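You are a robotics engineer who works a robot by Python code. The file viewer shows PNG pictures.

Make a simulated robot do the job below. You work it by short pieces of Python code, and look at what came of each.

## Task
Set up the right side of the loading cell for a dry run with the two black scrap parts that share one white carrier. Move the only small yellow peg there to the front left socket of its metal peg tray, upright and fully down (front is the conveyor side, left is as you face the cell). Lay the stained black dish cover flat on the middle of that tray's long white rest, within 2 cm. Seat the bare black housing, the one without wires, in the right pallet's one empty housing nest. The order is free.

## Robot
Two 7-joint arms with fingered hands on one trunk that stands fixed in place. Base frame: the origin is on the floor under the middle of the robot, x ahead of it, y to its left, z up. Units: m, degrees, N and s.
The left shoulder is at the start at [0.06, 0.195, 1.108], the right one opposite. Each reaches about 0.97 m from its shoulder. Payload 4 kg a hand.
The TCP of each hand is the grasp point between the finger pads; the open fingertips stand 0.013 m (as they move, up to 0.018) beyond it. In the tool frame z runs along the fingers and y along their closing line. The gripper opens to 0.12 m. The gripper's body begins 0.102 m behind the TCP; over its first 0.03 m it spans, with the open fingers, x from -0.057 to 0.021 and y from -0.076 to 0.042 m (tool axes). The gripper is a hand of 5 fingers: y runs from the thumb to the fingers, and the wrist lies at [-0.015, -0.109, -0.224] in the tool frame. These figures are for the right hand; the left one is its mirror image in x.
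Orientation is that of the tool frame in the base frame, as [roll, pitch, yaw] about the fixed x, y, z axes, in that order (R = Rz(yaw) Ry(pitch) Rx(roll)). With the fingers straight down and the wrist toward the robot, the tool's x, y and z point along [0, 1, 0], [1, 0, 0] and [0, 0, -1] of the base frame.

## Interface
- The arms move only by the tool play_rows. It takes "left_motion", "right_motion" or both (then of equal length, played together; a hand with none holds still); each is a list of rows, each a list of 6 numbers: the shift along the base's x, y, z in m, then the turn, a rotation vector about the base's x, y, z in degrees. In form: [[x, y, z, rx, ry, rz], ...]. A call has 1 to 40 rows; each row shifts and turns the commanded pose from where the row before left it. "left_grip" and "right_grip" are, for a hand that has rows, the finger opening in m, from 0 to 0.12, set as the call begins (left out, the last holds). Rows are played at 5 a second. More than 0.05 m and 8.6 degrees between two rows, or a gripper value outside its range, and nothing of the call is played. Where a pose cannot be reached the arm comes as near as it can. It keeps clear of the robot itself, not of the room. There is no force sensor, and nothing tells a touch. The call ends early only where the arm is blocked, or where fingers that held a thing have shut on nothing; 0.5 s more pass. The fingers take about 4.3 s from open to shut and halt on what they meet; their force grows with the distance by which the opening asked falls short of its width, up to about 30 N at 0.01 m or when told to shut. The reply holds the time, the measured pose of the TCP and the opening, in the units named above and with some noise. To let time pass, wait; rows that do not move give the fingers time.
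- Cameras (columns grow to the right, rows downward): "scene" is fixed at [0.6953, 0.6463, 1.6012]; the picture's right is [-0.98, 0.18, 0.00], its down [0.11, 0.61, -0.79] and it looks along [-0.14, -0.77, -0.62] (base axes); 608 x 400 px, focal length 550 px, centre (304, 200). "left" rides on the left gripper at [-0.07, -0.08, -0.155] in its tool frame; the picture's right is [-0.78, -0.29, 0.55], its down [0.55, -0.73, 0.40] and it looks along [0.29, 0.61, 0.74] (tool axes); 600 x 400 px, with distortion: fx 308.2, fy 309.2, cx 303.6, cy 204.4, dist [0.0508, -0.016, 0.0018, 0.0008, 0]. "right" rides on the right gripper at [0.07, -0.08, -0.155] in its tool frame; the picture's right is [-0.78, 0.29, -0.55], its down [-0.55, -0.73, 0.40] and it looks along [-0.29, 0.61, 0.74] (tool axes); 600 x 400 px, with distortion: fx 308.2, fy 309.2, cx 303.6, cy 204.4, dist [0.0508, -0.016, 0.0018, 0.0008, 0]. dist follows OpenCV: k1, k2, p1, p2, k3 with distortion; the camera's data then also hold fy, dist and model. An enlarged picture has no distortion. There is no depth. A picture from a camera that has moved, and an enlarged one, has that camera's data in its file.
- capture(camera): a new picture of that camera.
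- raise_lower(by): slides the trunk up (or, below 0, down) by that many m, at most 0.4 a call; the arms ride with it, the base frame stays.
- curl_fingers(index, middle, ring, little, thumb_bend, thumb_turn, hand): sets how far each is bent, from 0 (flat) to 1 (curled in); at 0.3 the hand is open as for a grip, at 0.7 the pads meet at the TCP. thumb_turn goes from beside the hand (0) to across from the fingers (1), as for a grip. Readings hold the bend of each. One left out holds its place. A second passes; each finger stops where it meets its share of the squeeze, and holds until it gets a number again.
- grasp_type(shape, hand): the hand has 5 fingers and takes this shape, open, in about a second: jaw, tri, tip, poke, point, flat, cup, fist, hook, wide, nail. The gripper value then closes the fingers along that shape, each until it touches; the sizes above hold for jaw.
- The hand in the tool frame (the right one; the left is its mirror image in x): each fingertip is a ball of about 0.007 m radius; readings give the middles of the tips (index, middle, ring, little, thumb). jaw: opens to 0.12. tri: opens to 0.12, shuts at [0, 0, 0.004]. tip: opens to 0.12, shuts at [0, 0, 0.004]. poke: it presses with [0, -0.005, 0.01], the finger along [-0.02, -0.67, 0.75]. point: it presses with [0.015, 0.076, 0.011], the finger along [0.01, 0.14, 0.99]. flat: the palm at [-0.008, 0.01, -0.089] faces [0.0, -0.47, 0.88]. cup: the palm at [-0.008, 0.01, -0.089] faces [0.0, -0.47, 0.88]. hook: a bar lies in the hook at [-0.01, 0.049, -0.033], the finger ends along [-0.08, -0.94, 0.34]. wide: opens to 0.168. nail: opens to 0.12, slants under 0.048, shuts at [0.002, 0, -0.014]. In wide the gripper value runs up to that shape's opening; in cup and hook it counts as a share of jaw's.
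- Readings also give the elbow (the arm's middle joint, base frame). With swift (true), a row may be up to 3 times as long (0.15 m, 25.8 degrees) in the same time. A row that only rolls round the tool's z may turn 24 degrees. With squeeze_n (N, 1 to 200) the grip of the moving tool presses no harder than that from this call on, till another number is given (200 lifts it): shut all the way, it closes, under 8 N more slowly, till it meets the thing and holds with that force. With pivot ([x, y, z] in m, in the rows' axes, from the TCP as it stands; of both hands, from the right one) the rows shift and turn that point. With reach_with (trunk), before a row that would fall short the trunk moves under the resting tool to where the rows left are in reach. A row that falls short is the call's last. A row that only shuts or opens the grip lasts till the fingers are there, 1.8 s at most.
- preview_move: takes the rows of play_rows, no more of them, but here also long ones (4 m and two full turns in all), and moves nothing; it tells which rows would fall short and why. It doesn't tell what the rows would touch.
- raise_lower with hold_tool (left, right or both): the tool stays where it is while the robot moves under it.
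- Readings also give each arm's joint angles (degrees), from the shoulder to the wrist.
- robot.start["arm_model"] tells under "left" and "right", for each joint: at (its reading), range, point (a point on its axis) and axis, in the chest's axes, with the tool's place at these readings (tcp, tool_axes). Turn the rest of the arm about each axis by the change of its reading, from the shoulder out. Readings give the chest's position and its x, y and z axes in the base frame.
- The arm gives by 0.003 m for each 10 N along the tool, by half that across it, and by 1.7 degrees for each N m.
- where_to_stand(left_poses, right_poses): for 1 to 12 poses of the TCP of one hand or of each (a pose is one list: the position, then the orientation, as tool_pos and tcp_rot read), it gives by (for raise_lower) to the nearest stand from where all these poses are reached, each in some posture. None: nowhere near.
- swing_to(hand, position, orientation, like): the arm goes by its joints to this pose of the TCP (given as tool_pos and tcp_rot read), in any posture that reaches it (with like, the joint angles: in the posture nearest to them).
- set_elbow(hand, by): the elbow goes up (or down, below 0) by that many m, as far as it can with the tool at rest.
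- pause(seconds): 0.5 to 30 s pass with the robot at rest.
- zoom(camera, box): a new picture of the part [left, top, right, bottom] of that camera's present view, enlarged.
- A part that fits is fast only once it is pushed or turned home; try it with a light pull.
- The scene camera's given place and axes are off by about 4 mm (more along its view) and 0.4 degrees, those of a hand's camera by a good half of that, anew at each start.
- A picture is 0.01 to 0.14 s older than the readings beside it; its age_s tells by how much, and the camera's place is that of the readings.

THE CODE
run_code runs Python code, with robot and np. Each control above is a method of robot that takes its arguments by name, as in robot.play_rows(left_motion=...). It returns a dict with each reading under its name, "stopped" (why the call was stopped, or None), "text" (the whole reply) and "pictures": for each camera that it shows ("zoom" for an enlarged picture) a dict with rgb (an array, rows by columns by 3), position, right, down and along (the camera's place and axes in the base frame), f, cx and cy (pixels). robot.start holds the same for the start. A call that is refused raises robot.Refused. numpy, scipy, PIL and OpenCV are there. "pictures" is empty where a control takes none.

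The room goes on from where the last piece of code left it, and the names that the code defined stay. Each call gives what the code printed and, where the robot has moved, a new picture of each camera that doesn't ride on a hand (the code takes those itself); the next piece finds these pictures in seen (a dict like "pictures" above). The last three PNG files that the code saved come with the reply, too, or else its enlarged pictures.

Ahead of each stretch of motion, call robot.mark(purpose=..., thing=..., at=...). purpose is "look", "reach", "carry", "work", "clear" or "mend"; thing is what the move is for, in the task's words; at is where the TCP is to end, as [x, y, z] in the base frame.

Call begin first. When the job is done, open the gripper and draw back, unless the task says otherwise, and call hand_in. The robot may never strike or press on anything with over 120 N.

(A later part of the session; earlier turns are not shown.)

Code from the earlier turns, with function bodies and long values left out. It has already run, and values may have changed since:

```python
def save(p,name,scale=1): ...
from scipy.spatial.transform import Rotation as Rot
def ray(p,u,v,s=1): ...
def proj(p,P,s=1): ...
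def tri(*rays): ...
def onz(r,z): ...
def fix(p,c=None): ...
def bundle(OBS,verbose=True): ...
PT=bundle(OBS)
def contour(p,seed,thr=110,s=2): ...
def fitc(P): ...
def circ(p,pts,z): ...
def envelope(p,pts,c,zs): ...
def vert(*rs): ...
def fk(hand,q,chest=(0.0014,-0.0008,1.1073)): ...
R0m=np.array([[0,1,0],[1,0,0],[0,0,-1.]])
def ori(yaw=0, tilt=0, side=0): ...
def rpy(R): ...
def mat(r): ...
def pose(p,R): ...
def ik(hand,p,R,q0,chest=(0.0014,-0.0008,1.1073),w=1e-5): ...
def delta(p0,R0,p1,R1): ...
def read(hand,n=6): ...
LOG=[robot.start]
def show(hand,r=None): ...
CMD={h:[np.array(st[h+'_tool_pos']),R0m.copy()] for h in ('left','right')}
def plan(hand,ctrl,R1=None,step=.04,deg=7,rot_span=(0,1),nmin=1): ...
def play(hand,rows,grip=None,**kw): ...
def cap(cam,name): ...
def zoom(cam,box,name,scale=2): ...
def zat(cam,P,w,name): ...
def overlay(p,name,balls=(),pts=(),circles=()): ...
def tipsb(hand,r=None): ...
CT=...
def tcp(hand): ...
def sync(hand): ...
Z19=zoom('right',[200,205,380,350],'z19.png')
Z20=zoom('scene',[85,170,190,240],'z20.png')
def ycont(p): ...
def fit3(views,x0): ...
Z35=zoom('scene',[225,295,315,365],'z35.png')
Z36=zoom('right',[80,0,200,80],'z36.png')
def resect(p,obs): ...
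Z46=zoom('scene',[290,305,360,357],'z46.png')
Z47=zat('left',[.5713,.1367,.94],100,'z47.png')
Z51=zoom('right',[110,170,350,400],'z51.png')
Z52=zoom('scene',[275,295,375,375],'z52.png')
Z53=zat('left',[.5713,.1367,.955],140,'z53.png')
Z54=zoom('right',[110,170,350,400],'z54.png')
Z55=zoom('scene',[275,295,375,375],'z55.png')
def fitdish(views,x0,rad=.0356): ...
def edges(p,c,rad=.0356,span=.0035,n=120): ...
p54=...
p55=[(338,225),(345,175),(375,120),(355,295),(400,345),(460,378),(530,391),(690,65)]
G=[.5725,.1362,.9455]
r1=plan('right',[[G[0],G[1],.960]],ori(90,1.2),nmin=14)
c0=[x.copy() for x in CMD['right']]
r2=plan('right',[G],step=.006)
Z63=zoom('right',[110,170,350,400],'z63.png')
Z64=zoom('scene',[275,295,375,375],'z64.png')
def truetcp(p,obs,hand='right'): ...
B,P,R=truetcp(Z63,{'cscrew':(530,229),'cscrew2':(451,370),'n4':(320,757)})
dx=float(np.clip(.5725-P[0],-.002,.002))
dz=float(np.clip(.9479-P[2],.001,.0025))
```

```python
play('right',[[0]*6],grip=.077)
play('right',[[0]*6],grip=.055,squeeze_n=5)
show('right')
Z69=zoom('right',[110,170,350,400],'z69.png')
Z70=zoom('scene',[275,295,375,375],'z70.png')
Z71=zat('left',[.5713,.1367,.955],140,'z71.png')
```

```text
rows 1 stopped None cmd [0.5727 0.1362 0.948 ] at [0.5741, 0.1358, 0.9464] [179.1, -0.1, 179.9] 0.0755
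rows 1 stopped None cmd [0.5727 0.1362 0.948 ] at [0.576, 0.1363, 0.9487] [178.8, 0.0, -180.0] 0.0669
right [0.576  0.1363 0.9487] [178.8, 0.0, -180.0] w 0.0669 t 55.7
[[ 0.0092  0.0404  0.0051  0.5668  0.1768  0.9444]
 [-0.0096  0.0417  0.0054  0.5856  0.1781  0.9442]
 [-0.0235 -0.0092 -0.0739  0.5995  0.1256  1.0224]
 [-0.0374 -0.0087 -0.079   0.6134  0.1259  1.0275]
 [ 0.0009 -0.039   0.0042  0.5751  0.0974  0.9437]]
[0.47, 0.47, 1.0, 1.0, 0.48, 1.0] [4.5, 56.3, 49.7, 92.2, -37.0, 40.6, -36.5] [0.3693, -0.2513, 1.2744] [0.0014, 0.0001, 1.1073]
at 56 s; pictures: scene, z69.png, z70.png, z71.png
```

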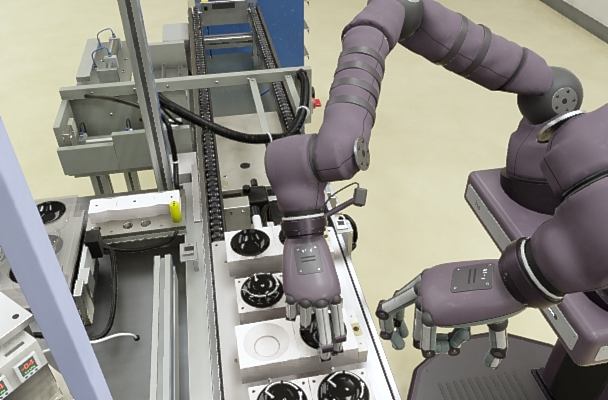

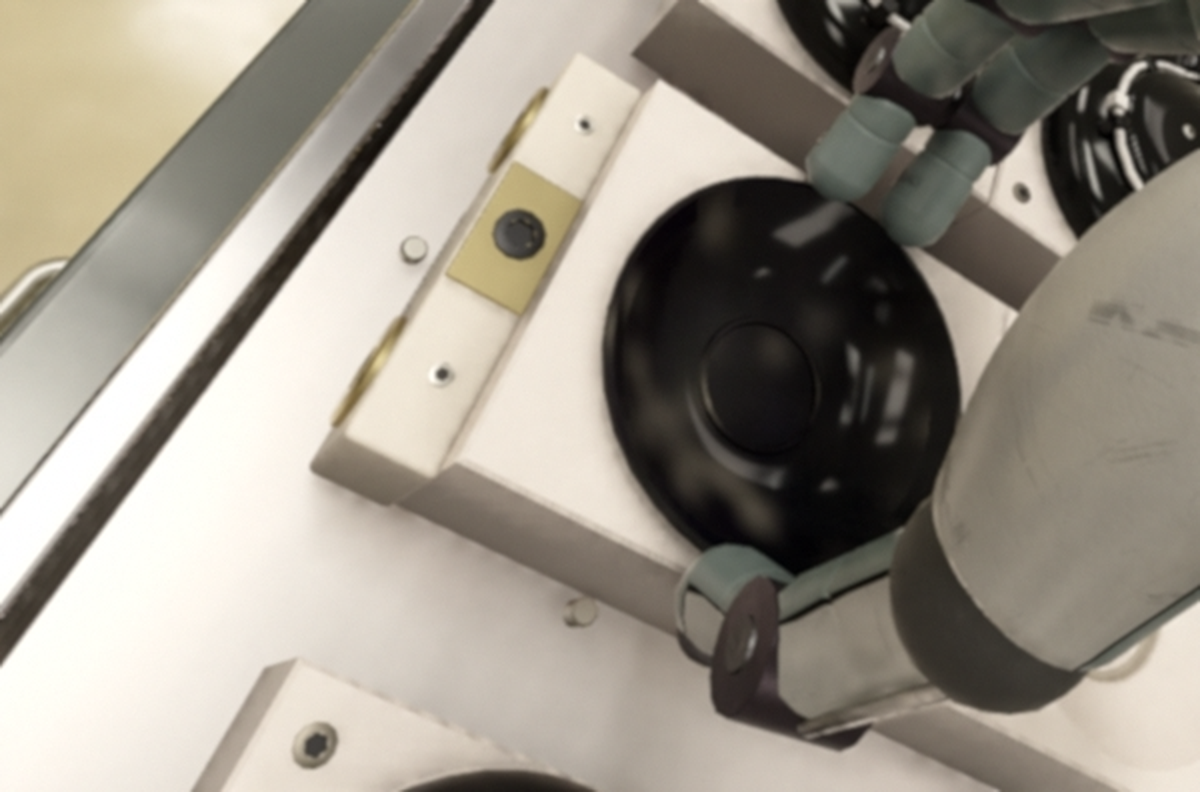

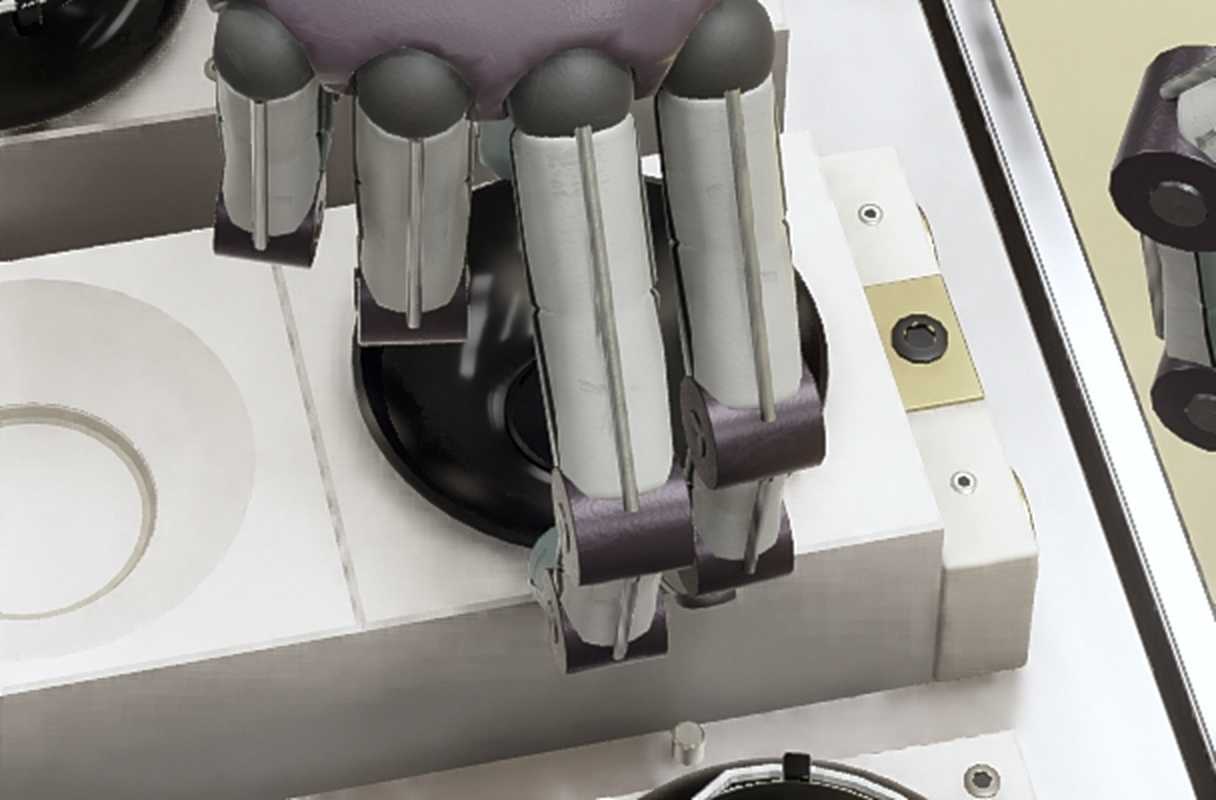

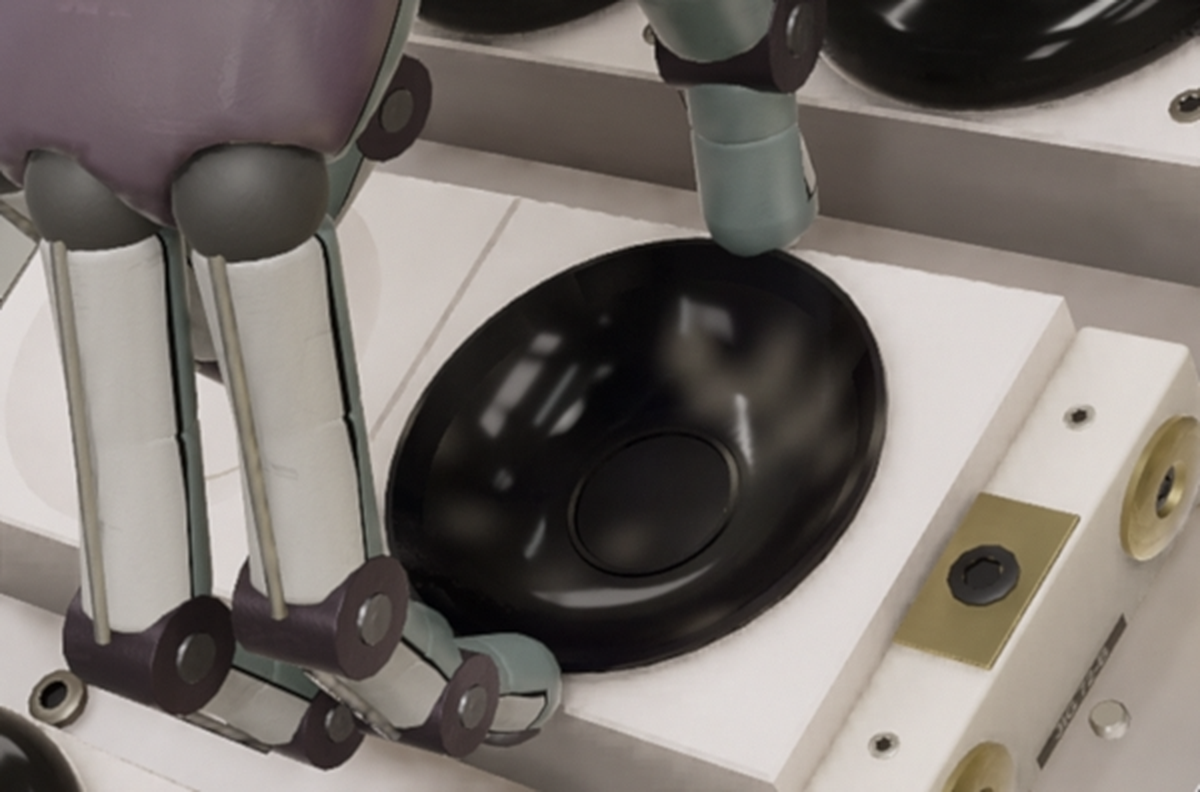

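```python
PT['cs_b']=onz(ray(fix(Z70),919,338,2),PT['cscrew'][2])+(PT['cscrew']-onz(ray(fix(Z64),921,344,2),PT['cscrew'][2]))
PT['cs2_b']=onz(ray(fix(Z70),870,213,2),PT['cscrew2'][2]);print(PT['cs_b'],PT['cs2_b'])
def gripinfo(x,P,R,r):
    t=P+np.array(r['right_fingertips'])[[0,1,4]]@R.T;n=np.array([-x[3],-x[4],1.]);n/=np.linalg.norm(n)
    d=t-x[:3];h=d@n;print('dish in tool',R.T@(x[:3]-P),'normal in tool',R.T@n,'tips above rim',h,'radial',np.sqrt((d**2).sum(1)-h**2))
B,P,R=truetcp(Z69,{'cs_b':(519,234),'cs2_b':(441,373),'n4':(315,745)})
A=resect(Z71,{'cs_b':(983,574),'n4':(1191,104)})
c=[.572,.137,.9415]
x=fitdish([(p,edges(p,c)) for p in (A,B,Z70)],c);gripinfo(x,P,R,Z69['rd'])
x=fitdish([(p,edges(p,c)) for p in (B,)],c);gripinfo(x,P,R,Z69['rd'])
print('first try')
B,P,R=truetcp(Z51,{'cscrew':(535,244),'cscrew2':(458,384),'n4':(331,763)})
A=resect(Z53,{'cscrew':(979,581),'m4':(659,29),'n4':(1191,104)})
x=fitdish([(p,edges(p,c)) for p in (A,B,Z52)],c);gripinfo(x,P,R,Z51['rd'])
```

```text
[0.5206 0.1356 0.9326] [0.5215 0.1097 0.9309]
shift [-0.0011 -0.0017 -0.0001] [ 0.8 -0.7  0.   1.1 -1.3 -0. ]
true tcp [0.5731 0.136  0.9487] [ 178.77   -0.24 -179.99]
shift [-0.0003 -0.0008  0.0001] [ 0.7 -0.5 -0.4  0.2]
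centre [0.5724 0.1366 0.9411] slope deg (x,y) [ 2.18 -0.54] med 0.142
dish in tool [0.0007 0.0005 0.0076] normal in tool [ 0.0422  0.0309 -0.9986] tips above rim [0.0041 0.003  0.0022] radial [0.0407 0.0424 0.0396]
centre [0.5725 0.1368 0.9409] slope deg (x,y) [0.93 1.35] med 0.064
dish in tool [0.0006 0.0007 0.0079] normal in tool [ 0.0204 -0.002  -0.9998] tips above rim [0.0029 0.0022 0.0038] radial [0.0407 0.0423 0.0396]
first try
shift [-0.0009 -0.0019  0.0003] [-0.1  0.  -0.9 -1.4  0.4  1.6]
true tcp [0.57   0.1371 0.9493] [179.    -0.18 179.83]
shift [-0.0003 -0.0009  0.    ] [-0.1 -0.   1.2 -0.6 -0.6  0.2]
centre [0.5718 0.1381 0.9416] slope deg (x,y) [ 1.57 -0.22] med 0.098
dish in tool [-0.0018  0.001   0.0077] normal in tool [ 0.0306  0.0213 -0.9993] tips above rim [0.0031 0.0035 0.0028] radial [0.0403 0.0408 0.0408]
at 56 s; pictures: none, as the robot has not moved
```

```python
Bq=resect(Z36,{'seamR':(170,552)})
print('pocket floor',fit3([(Z35,[(438,610),(450,660),(500,695),(560,705),(680,660),(708,600)]),(dict(Z36,position=Z36['position']+[0,-.0013,.0008]),[(325,350),(350,298),(420,283),(345,420),(440,495),(560,533),(650,512),(675,460)])],[.658,.138,.926,.018]))
g=CMD['right'][0].copy();T=g+[.0424,.0004,.0145]
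robot.mark(purpose='mend',thing='stained black dish cover',at=list(map(float,T)))
rows=[[0,0,.002,0,0,0],[.001,0,.005,0,0,0],[.003,0,.006,0,0,0],[.008,0,.005,0,0,0],[.012,.0004,.002,0,0,0],[.011,0,0,0,0,0],[.006,0,-.002,0,0,0],[.0014,0,-.002,0,0,0],[0,0,-.0015,0,0,0]]
play('right',rows,grip=.058,squeeze_n=2)
Z72=zoom('right',[110,170,350,400],'z72.png')
show('right')
Z73=zoom('scene',[250,290,350,370],'z73.png')
Z74=zat('left',[.605,.1367,.96],140,'z74.png')
```

```text
shift [-0.0002 -0.0007 -0.0008] [-0.1  0.3]
pocket floor (array([0.6583, 0.1383, 0.9255, 0.0176]), np.float64(0.00029384693449154))
rows 9 stopped stopped in row 8 (right hand): the held thing left the tool; the commanded pose is now the measured one cmd [0.6151 0.1366 0.9625] at [0.6167, 0.1365, 0.965] [179.0, -0.1, -179.9] 0.0592
time_s: 57.6
left_tool_pos: [0.47, 0.3019, 1.0906]
left_tcp_rot: [179.7, 0.2, 60.2]
left_gripper_width: 0.0872
left_shape: tri
left_bend: [0.41, 0.41, 0.95, 0.96, 0.41, 0.99]
left_fingertips: [[-0.0095, 0.0497, 0.0052], [0.0091, 0.0499, 0.0041], [0.0241, -0.0101, -0.0667], [0.0374, -0.011, -0.0739], [-0.0009, -0.0503, 0.0049]]
left_joint angles: [15.4, -8.1, 9.4, 118.9, 8.3, 37.9, -46.6]
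left_elbow: [0.0484, 0.3085, 1.4427]
right_tool_pos: [0.6167, 0.1365, 0.965]
right_tcp_rot: [179.0, -0.1, -179.9]
right_gripper_width: 0.0592
right_shape: tri
right_bend: [0.51, 0.5, 0.97, 0.98, 0.5, 1.0]
right_fingertips: [[0.0082, 0.0356, 0.0053], [-0.009, 0.0373, 0.0041], [-0.0238, -0.009, -0.0691], [-0.0366, -0.0103, -0.0757], [-0.0004, -0.0359, 0.0041]]
right_joint angles: [2.7, 60.5, 51.4, 80.3, -36.7, 48.6, -40.3]
right_elbow: [0.3802, -0.2312, 1.2569]
right joints allow a turn about the tool's z of: [130.0, -60.0]
trunk travel left (down, up): [-0.529, 0.061]
chest position: [0.0019, 0.0002, 1.1073]
chest axes: [[1.0, 0.0, -0.0019], [0.0, 1.0, -0.0008], [0.0019, 0.0008, 1.0]]
stopped in row 8 (right hand): the held thing left the tool; the commanded pose is now the measured one
right [0.6167 0.1365 0.965 ] [179.0, -0.1, -179.9] w 0.0592 t 57.6
[[ 0.0082  0.0356  0.0053  0.6084  0.1722  0.9603]
 [-0.009   0.0373  0.0041  0.6256  0.1739  0.9615]
 [-0.0238 -0.009  -0.0691  0.6406  0.1263  1.0339]
 [-0.0366 -0.0103 -0.0757  0.6535  0.1249  1.0404]
 [-0.0004 -0.0359  0.0041  0.6172  0.1007  0.9603]]
[0.51, 0.5, 0.97, 0.98, 0.5, 1.0] [2.7, 60.5, 51.4, 80.3, -36.7, 48.6, -40.3] [0.3802, -0.2312, 1.2569] [0.0019, 0.0002, 1.1073]
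at 58 s; pictures: scene, z72.png, z73.png, z74.png
```

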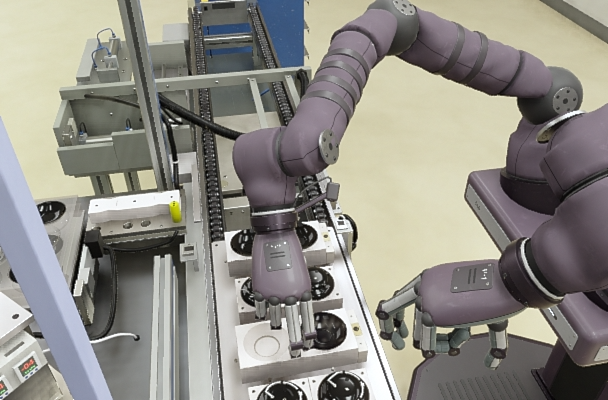

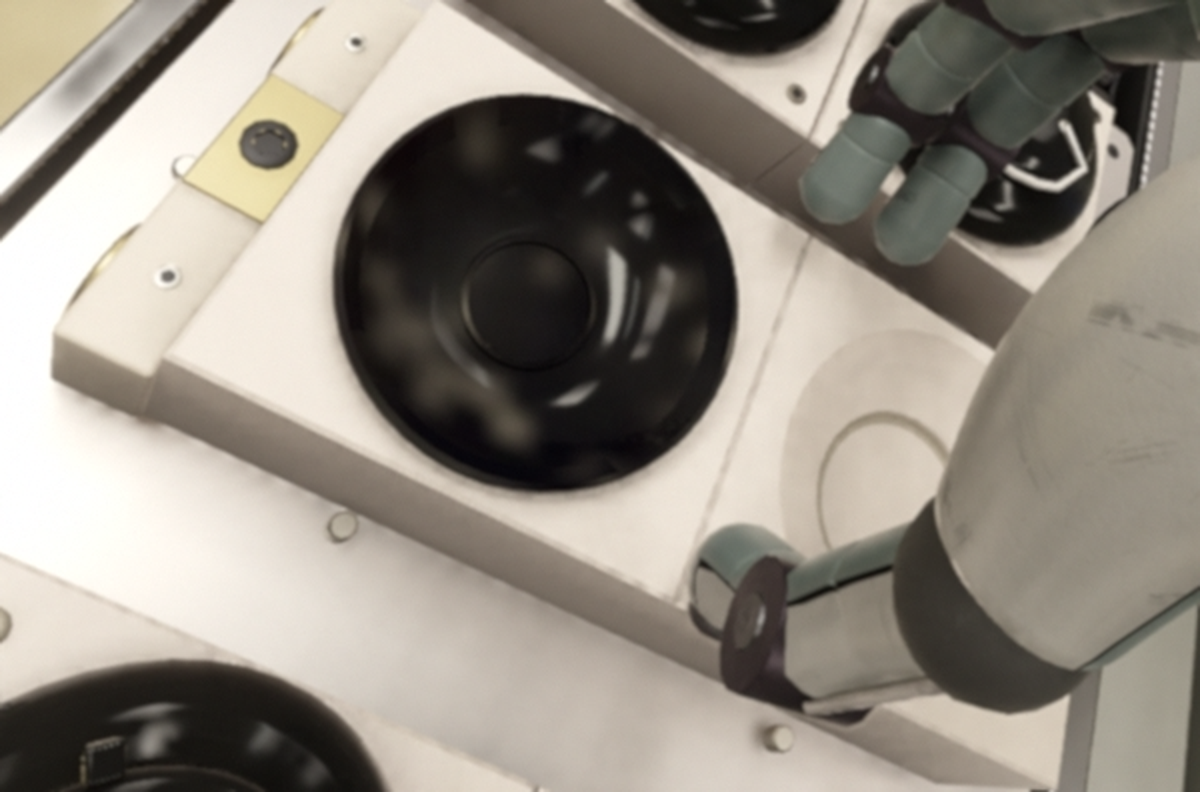

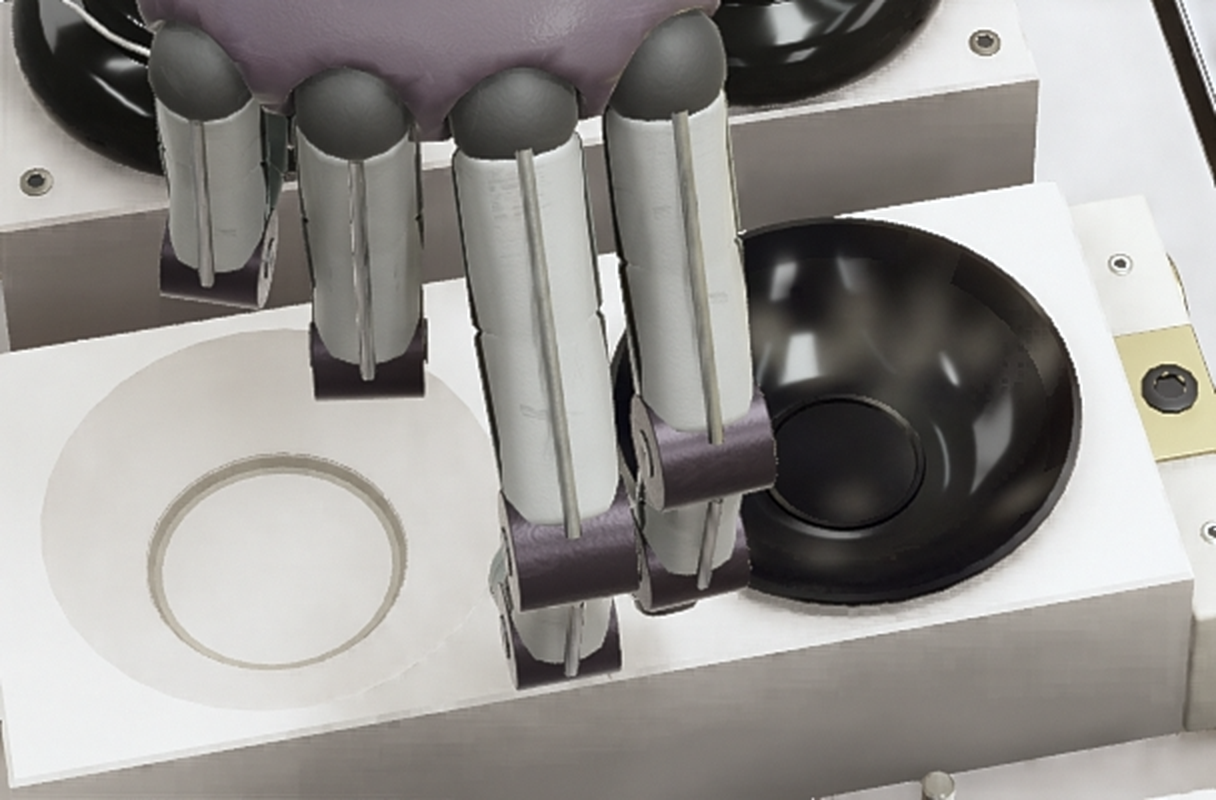

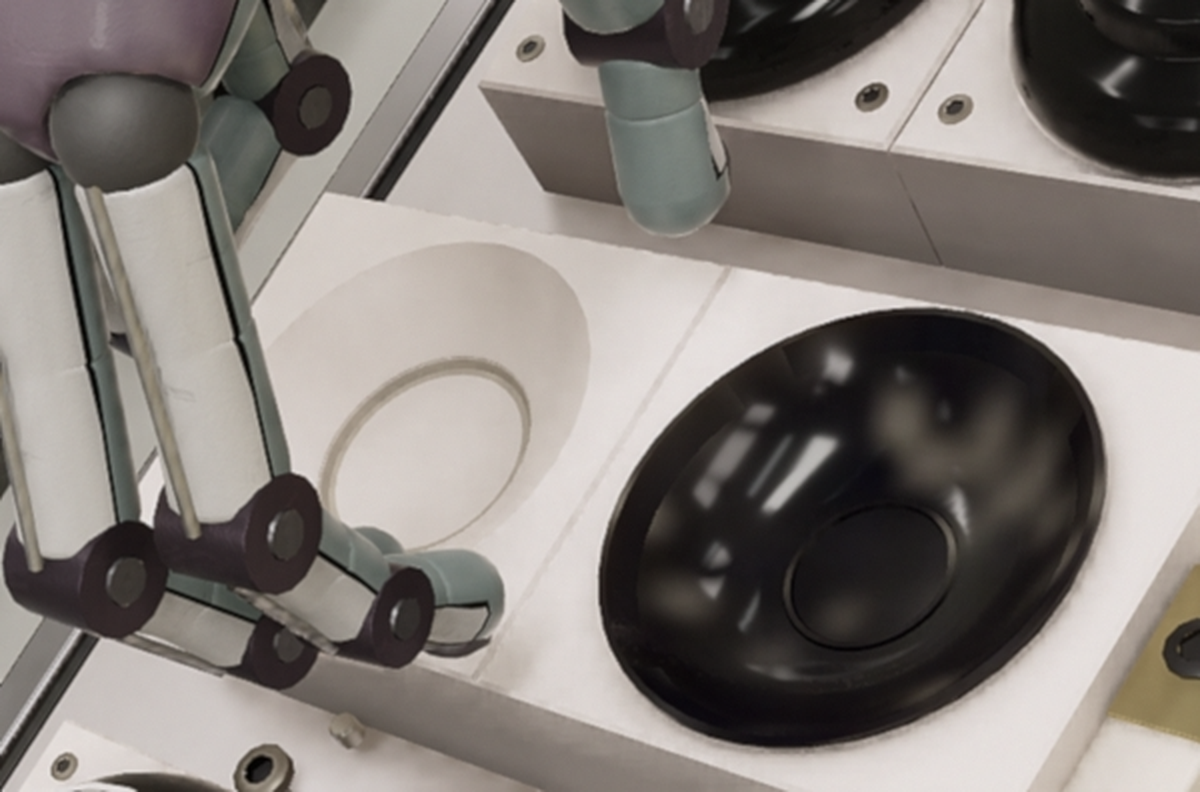

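```python
B,P,R=truetcp(Z72,{'cs_b':(269,144),'cs2_b':(167,276)})
A=resect(Z74,{'m1':(529,48),'m4':(871,96),'n1':(955,108)})
c=[.572,.137,.9415]
xd=fitdish([(p,edges(p,c)) for p in (A,B,Z73)],c)
A47=resect(Z47,{'cscrew':(1090,591)})
print('band',fit3([(Z46,[(272,432),(300,307),(345,247),(793,231),(860,292),(905,402),(900,502)]),(A47,[(318,490),(345,400),(420,295),(498,234),(572,195),(690,175),(810,195),(882,245),(920,320),(920,400)])],[.571,.137,.938,.031]))
print('ring',fit3([(Z46,[(459,487),(490,415),(585,381),(680,415),(716,487),(680,558),(588,592),(495,560)]),(A47,[(520,500),(560,425),(660,381),(740,400),(763,460),(715,545),(620,591),(545,565)])],[.571,.137,.927,.012]))
print('pocket step top',fit3([(Z73,[(147,570),(180,490),(280,452),(375,485),(407,555)]),(A,[(322,470),(360,405),(455,357),(515,375),(531,420)])],[.658,.138,.928,.0185]))
print('pocket floor',fit3([(Z73,[(163,575),(192,507),(280,473),(362,500),(394,570)]),(A,[(333,485),(370,420),(455,373),(505,387),(523,430)])],[.658,.138,.928,.0185]))
print('pocket top',fit3([(Z73,[(41,530),(75,420),(170,352),(280,329),(450,390),(70,620),(160,690),(270,710),(400,675),(470,600)]),(A,[(270,350),(360,275),(470,242),(560,275),(591,350),(570,440),(510,530)])],[.658,.138,.938,.034]))
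for uv in ((1185,578),(800,645),(10,785),(1055,183),(600,285),(5,350)): print('edge',onz(ray(fix(Z73),*uv,2),.9375))
Pp=np.array([.8821,-.1888,.9568])
for k,(a,b) in {'thumbIP':((615,392),(578,580)),'indexDIP':((276,519),(615,78))}.items():
    X,e=tri(ray(fix(Z20),*a,2),ray(fix(Z19),*b,2));print(k,R0m.T@(X-Pp),e)
o,d=ray(fix(Z20),632,170,2);print('thumb MCP',R0m.T@(o+d*(-.189-o[1])/d[1]-Pp))
o,d=ray(fix(Z20),151,397,2);print('index PIP',R0m.T@(o+d*(-.170-o[1])/d[1]-Pp))
```

```text
shift [-0.0019 -0.0013 -0.0001] [-0.5 -0.9 -0.5  0.8]
true tcp [0.6142 0.1375 0.9644] [ 178.91   -0.27 -179.92]
shift [-0.0005 -0.0009 -0.0001] [ 1.2 -0.4 -0.1 -0.1 -0.5  0.2]
centre [0.5715 0.1365 0.9415] slope deg (x,y) [ 0.92 -0.9 ] med 0.117
shift [ 0.001  -0.0016  0.0012] [-0.1 -0.7]
band (array([0.5714, 0.1371, 0.9385, 0.0311]), np.float64(0.00021339231834855175))
ring (array([0.5716, 0.1372, 0.9281, 0.0127]), np.float64(0.00023364755728674498))
pocket step top (array([0.658 , 0.1376, 0.9276, 0.0193]), np.float64(8.77438386442815e-05))
pocket floor (array([0.6579, 0.138 , 0.9258, 0.0173]), np.float64(0.00024326111476703405))
pocket top (array([0.6582, 0.1374, 0.9379, 0.0342]), np.float64(0.0004920676510459575))
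edge [0.5286 0.1737 0.9375]
edge [0.5863 0.1745 0.9375]
edge [0.7007 0.1766 0.9375]
edge [0.5291 0.0976 0.9375]
edge [0.6029 0.1041 0.9375]
edge [0.6941 0.0995 0.9375]
thumbIP [ 0.0067 -0.0304 -0.019 ] [0.0011 0.0011]
indexDIP [ 0.0187  0.0227 -0.011 ] [0.0011 0.0011]
thumb MCP [-0.0002 -0.0407 -0.0564]
index PIP [ 0.0188  0.035  -0.0369]
at 58 s; pictures: none, as the robot has not moved
```

```python
robot.mark(purpose='mend',thing='stained black dish cover',at=[.562,.117,.943])
r=robot.curl_fingers(index=.715,middle=.715,thumb_bend=.53,hand='right');LOG.append(r);print(r['stopped']);show('right')
Z75=zoom('right',[220,200,400,350],'z75.png')
overlay(Z75,'z75.png',tipsb('right')[[0,1,4]])
Z76=zat('left',[.615,.13,.965],90,'z76.png')
overlay(Z76,'z76.png',tipsb('right')[[0,1,4]])
```

```text
None
right [0.6167 0.1366 0.965 ] [179.0, 0.0, -179.9] w 0.0511 t 59.1
[[ 0.0093  0.0321  0.0055  0.6073  0.1688  0.9601]
 [-0.0126  0.0343  0.0041  0.6292  0.171   0.9615]
 [-0.0239 -0.0112 -0.0662  0.6406  0.1243  1.031 ]
 [-0.0365 -0.0111 -0.0736  0.6532  0.1243  1.0384]
 [ 0.0007 -0.0329  0.0043  0.6161  0.1038  0.9601]]
[0.53, 0.52, 0.95, 0.96, 0.52, 1.0] [2.7, 60.5, 51.3, 80.4, -36.7, 48.5, -40.3] [0.3802, -0.2312, 1.2569] [0.0018, 0.0002, 1.1073]
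at 59 s; pictures: scene, z75.png, z76.png
```

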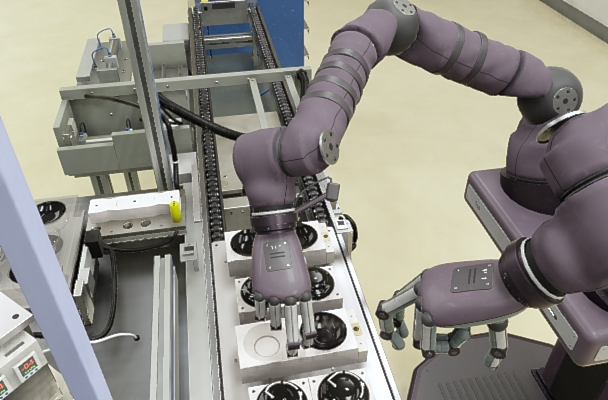

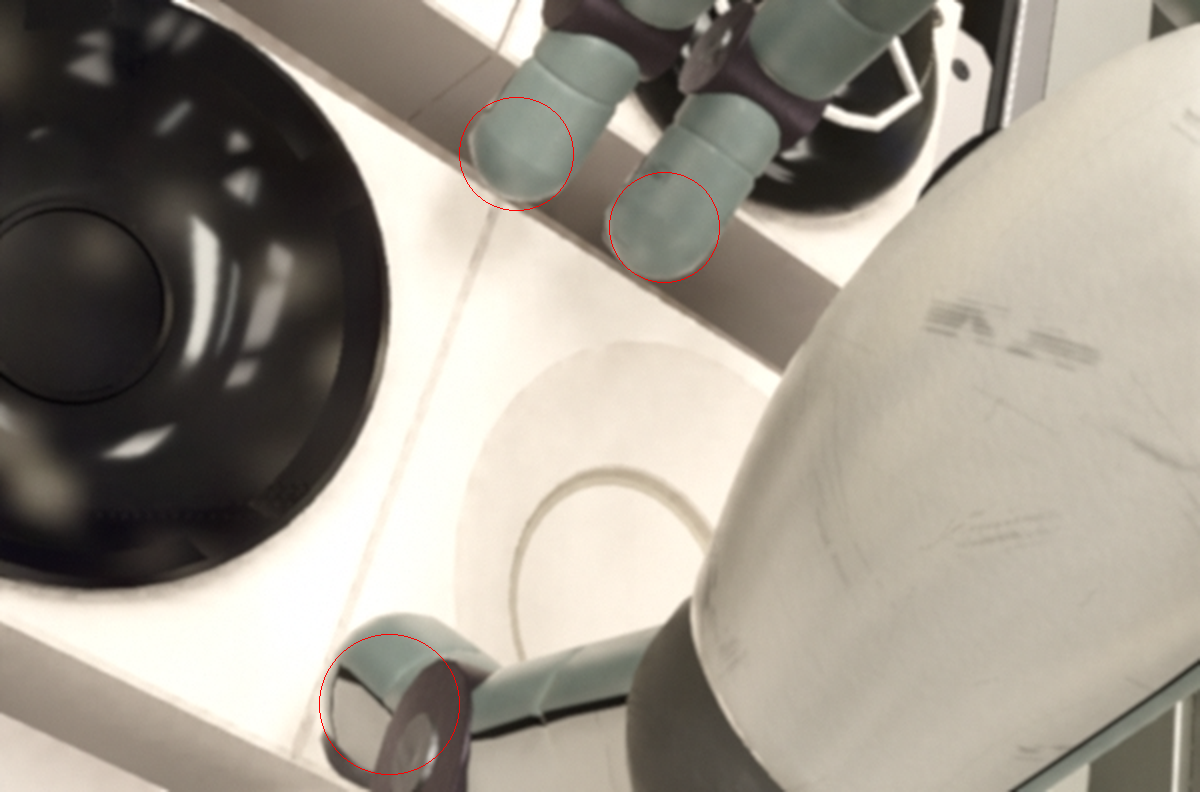

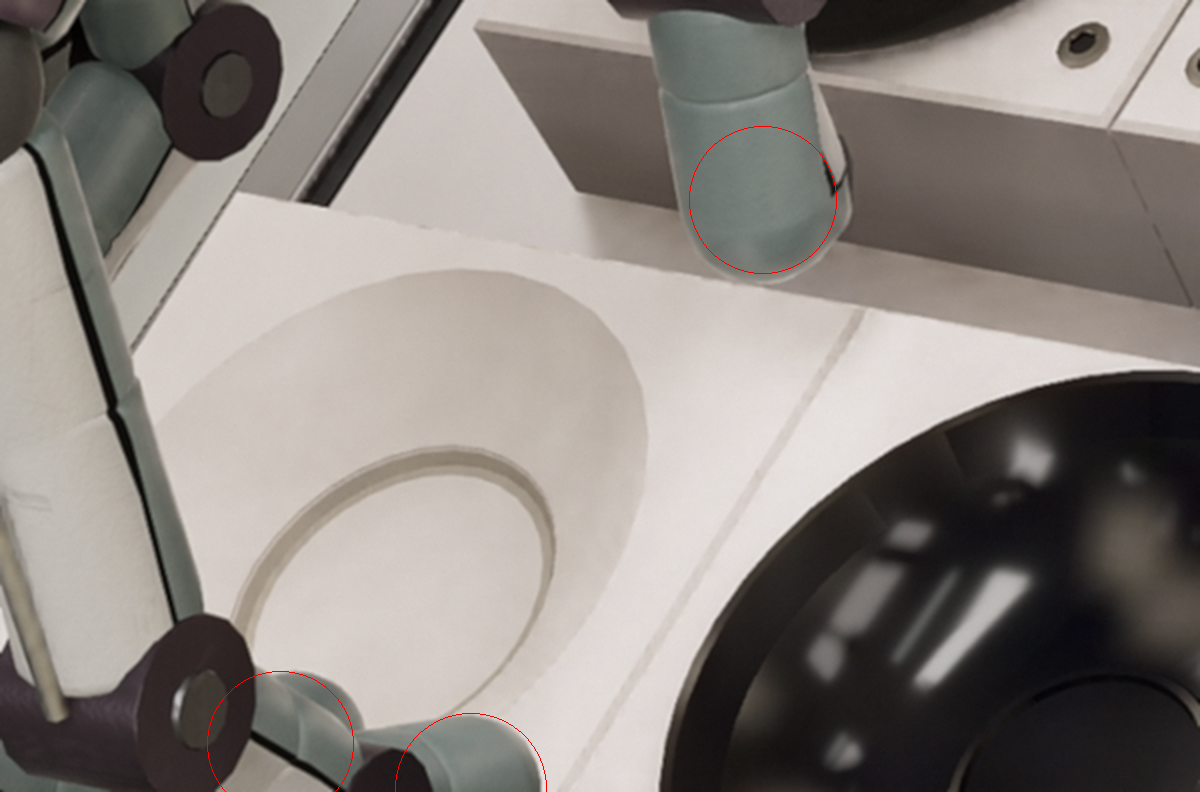

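```python
CMD['right']=[np.array([.6142,.1372,.9646]),ori(90,1.05)]
H=[.562,.117,.960]
rows=plan('right',[H],ori(65,3),step=.016,deg=6.5)
print(robot.preview_move(right_motion=rows.tolist())['text'])
play('right',rows,squeeze_n=10)
show('right')
if LOG[-1]['right_bend'][0]<.69:
    r=robot.curl_fingers(index=.71,middle=.71,hand='right');LOG.append(r);print(r['stopped']);show('right')
Z77=zoom('right',[110,170,350,400],'z77.png')
overlay(Z77,'z77.png',tipsb('right')[[0,1,4]])
Z78=zoom('scene',[275,285,375,365],'z78.png')
Z79=zat('left',[.565,.125,.955],140,'z79.png')
```

```text
every row is in reach
right fingertips at the last pose, as now bent (base frame): [[0.57, 0.149, 0.957], [0.589, 0.142, 0.958], [0.58, 0.093, 1.026], [0.592, 0.087, 1.033], [0.549, 0.087, 0.955]]
rows 6 stopped None cmd [0.562 0.117 0.96 ] at [0.5641, 0.1174, 0.9624] [177.0, -0.2, 154.9] 0.0268
right [0.5641 0.1174 0.9624] [177.0, -0.2, 154.9] w 0.0268 t 61.1
[[ 0.006   0.008   0.0037  0.5621  0.1274  0.9591]
 [-0.0117  0.0088  0.0038  0.5785  0.1206  0.959 ]
 [-0.0239 -0.0112 -0.0662  0.5797  0.0939  1.0278]
 [-0.0365 -0.0111 -0.0736  0.591   0.0883  1.0352]
 [ 0.0007 -0.0329  0.0043  0.5496  0.0882  0.9564]]
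[0.69, 0.69, 0.95, 0.96, 0.53, 1.0] [-7.8, 39.9, 28.1, 108.2, -38.0, 16.0, -6.2] [0.3093, -0.2315, 1.3586] [0.0015, 0.0001, 1.1073]
at 61 s; pictures: scene, z77.png, z78.png, z79.png
```

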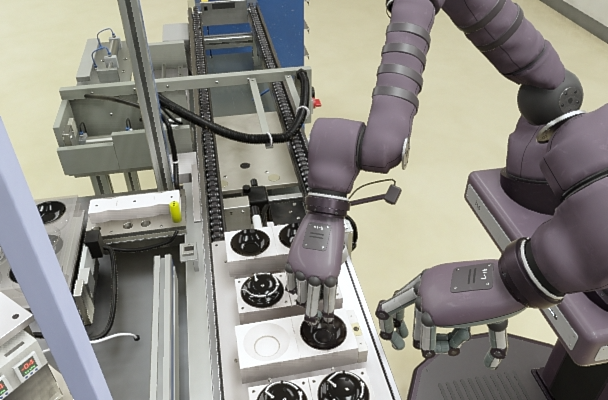

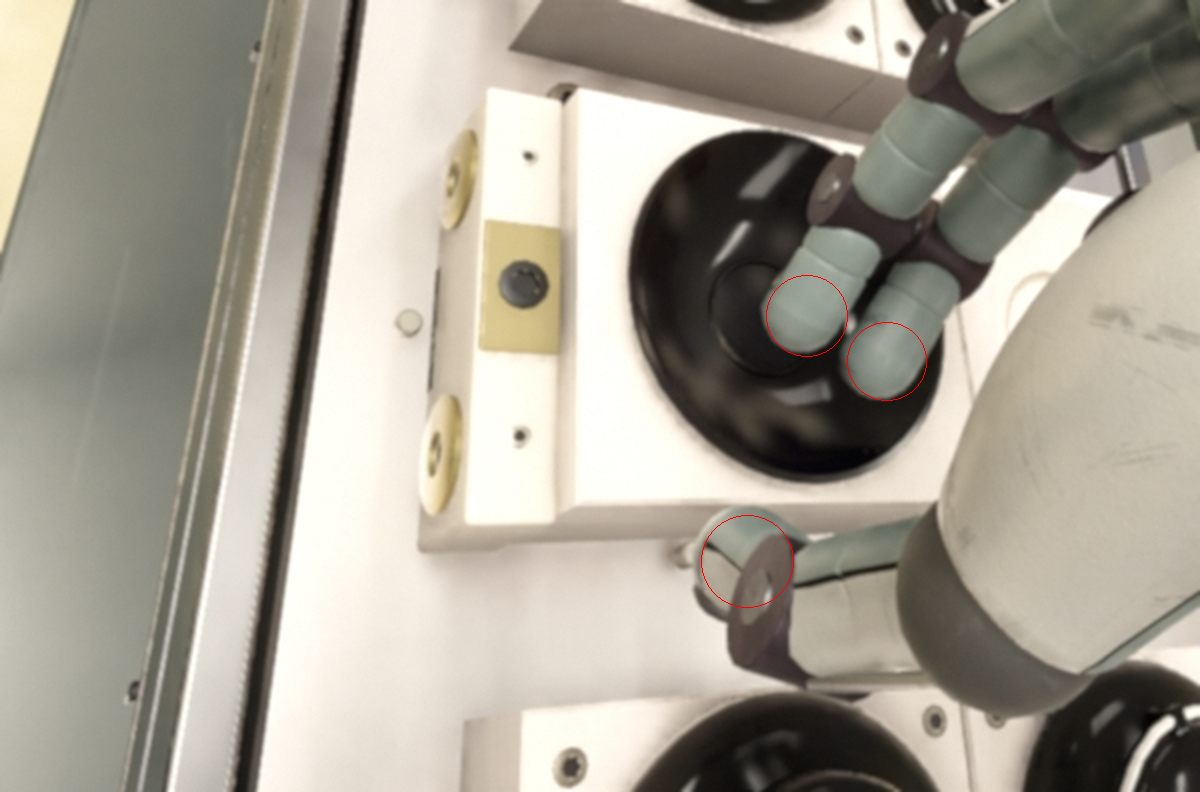

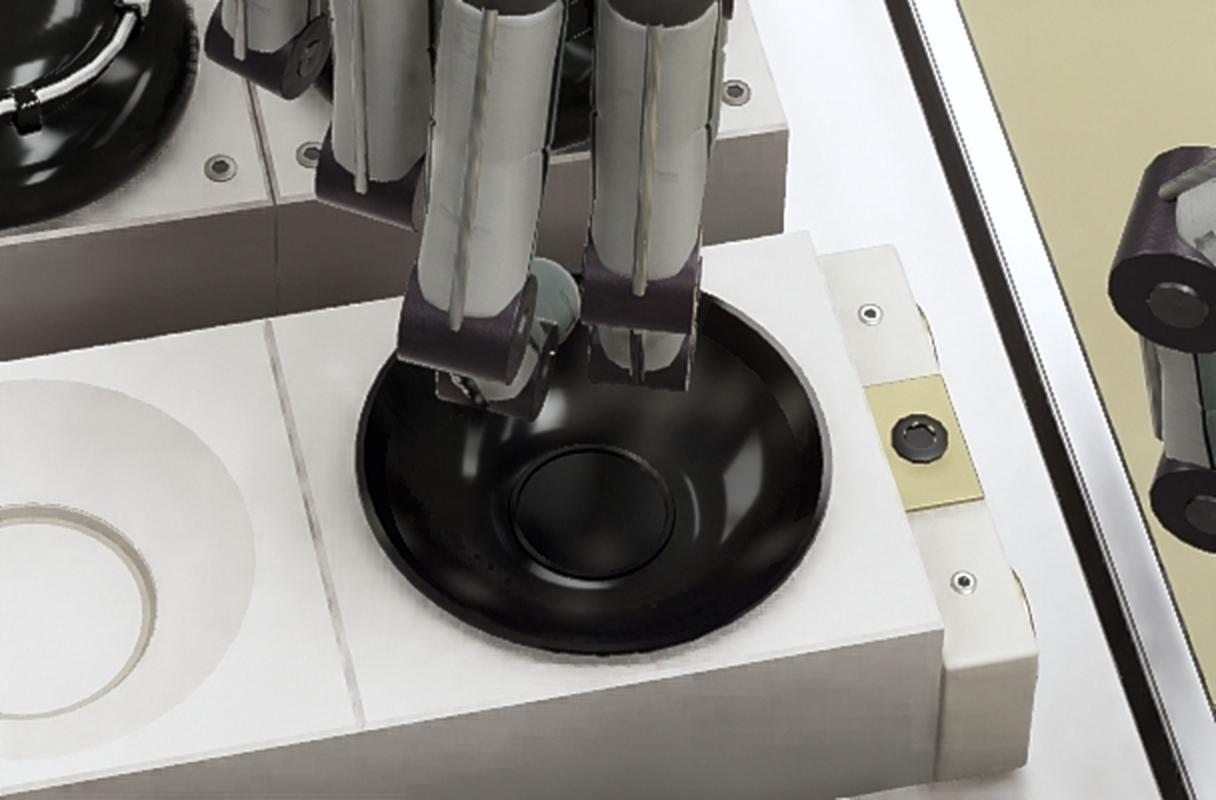

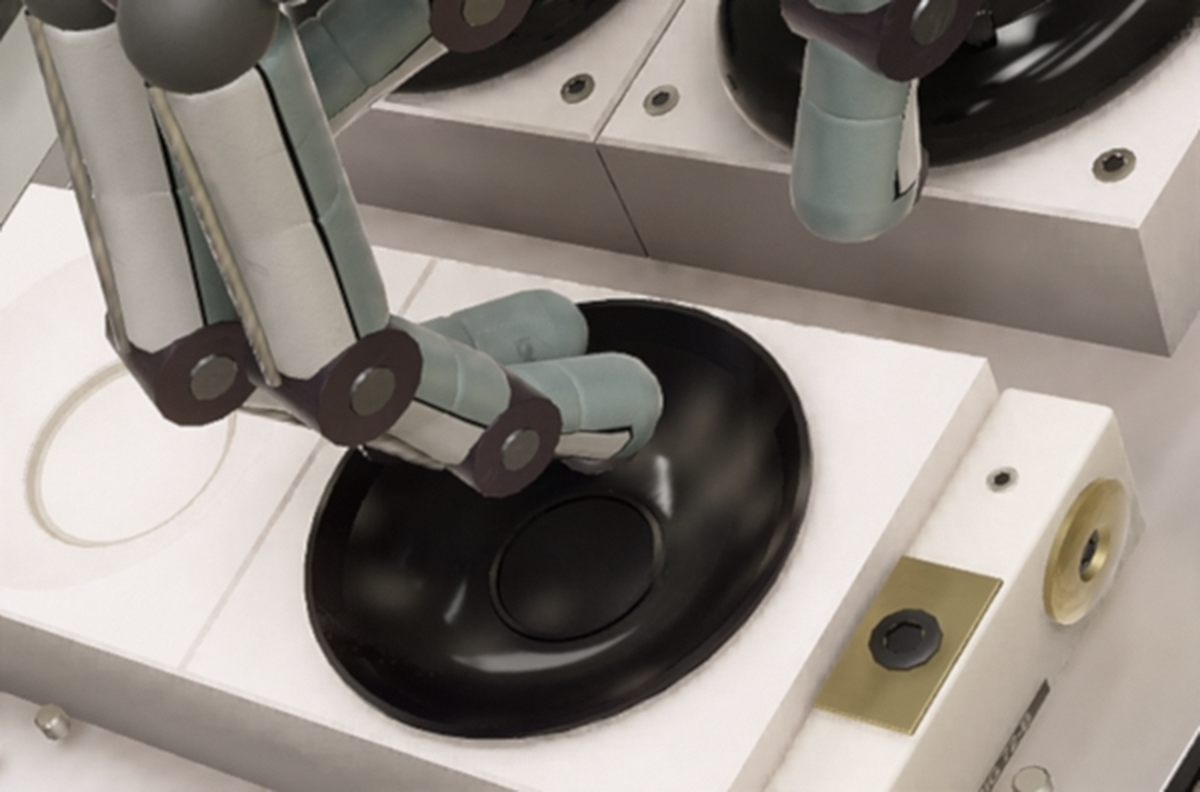

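```python
B,P,R=truetcp(Z77,{'cs_b':(524,284),'cs2_b':(520,435),'n4':(569,766),'n1':(934,719)})
print('cmd',CMD['right'][0]);CMD['right'][0]=.7*P+.3*CMD['right'][0]
F=np.array([-.0027,.0076,.004]);YAW=65;C0=np.array([.5715,.1365,.938+.033]);es=-np.array([np.cos(np.radians(YAW)),np.sin(np.radians(YAW)),0])
def arc(al,t,rho=38.1):
    Rr=ori(YAW,t);f=C0+rho*.001*(np.sin(np.radians(al))*es-np.cos(np.radians(al))*np.array([0,0,1.]));return f-Rr@F,Rr
def through(hand,poses):
    p,Rr=CMD[hand];rows=[]
    for q,Q in poses: rows.append(delta(p,Rr,q,Q));p,Rr=np.array(q),Q
    return np.array(rows)
p1,R1_=arc(26,3);print(p1)
p0=CMD['right'][0]
poses=[(p0+(p1-p0)*np.array([a,a,b]),R1_) for a,b in ((.3,.15),(.7,.45),(.95,.75),(1,.93),(1,1))]+[arc(a,t) for a,t in ((28,3.5),(31,4.3),(35,5.4),(39,6.5),(43,7.6),(46,8.5),(47,9))]
rows=through('right',poses);print(robot.preview_move(right_motion=rows.tolist())['text'])
robot.mark(purpose='mend',thing='stained black dish cover',at=list(map(float,poses[-1][0])))
play('right',rows)
show('right')
Z80=zoom('right',[110,170,350,400],'z80.png')
Z81=zoom('scene',[275,285,375,365],'z81.png')
Z82=zat('left',[.565,.125,.955],140,'z82.png')
```

```text
shift [-0.0008 -0.0023  0.0006] [ 0.6 -1.2 -1.2 -0.3  0.5  0.4 -0.   2.1]
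true tcp [0.5628 0.1169 0.9611] [176.79  -0.27 154.98]
cmd [0.562 0.117 0.96 ]
[0.5587 0.1154 0.9404]
every row is in reach
right fingertips at the last pose, as now bent (base frame): [[0.554, 0.116, 0.945], [0.569, 0.109, 0.945], [0.568, 0.075, 1.011], [0.58, 0.069, 1.018], [0.541, 0.076, 0.938]]
rows 12 stopped None cmd [0.5538 0.105  0.9478] at [0.555, 0.1076, 0.9492] [170.8, -0.2, 155.1] 0.0233
right [0.555  0.1076 0.9492] [170.8, -0.2, 155.1] w 0.0233 t 64.2
[[ 0.0052  0.0054  0.0041  0.5528  0.1152  0.946 ]
 [-0.01    0.0073  0.0048  0.5674  0.1106  0.9456]
 [-0.0239 -0.0112 -0.0662  0.5678  0.0778  1.0127]
 [-0.0365 -0.0111 -0.0736  0.5788  0.0715  1.02  ]
 [ 0.0007 -0.0329  0.0043  0.541   0.0791  0.9397]]
[0.71, 0.7, 0.95, 0.96, 0.53, 1.0] [-4.6, 37.9, 27.3, 115.2, -38.0, 4.8, -8.2] [0.3014, -0.2499, 1.36] [0.0015, 0.0005, 1.1073]
at 65 s; pictures: scene, z80.png, z81.png, z82.png
```

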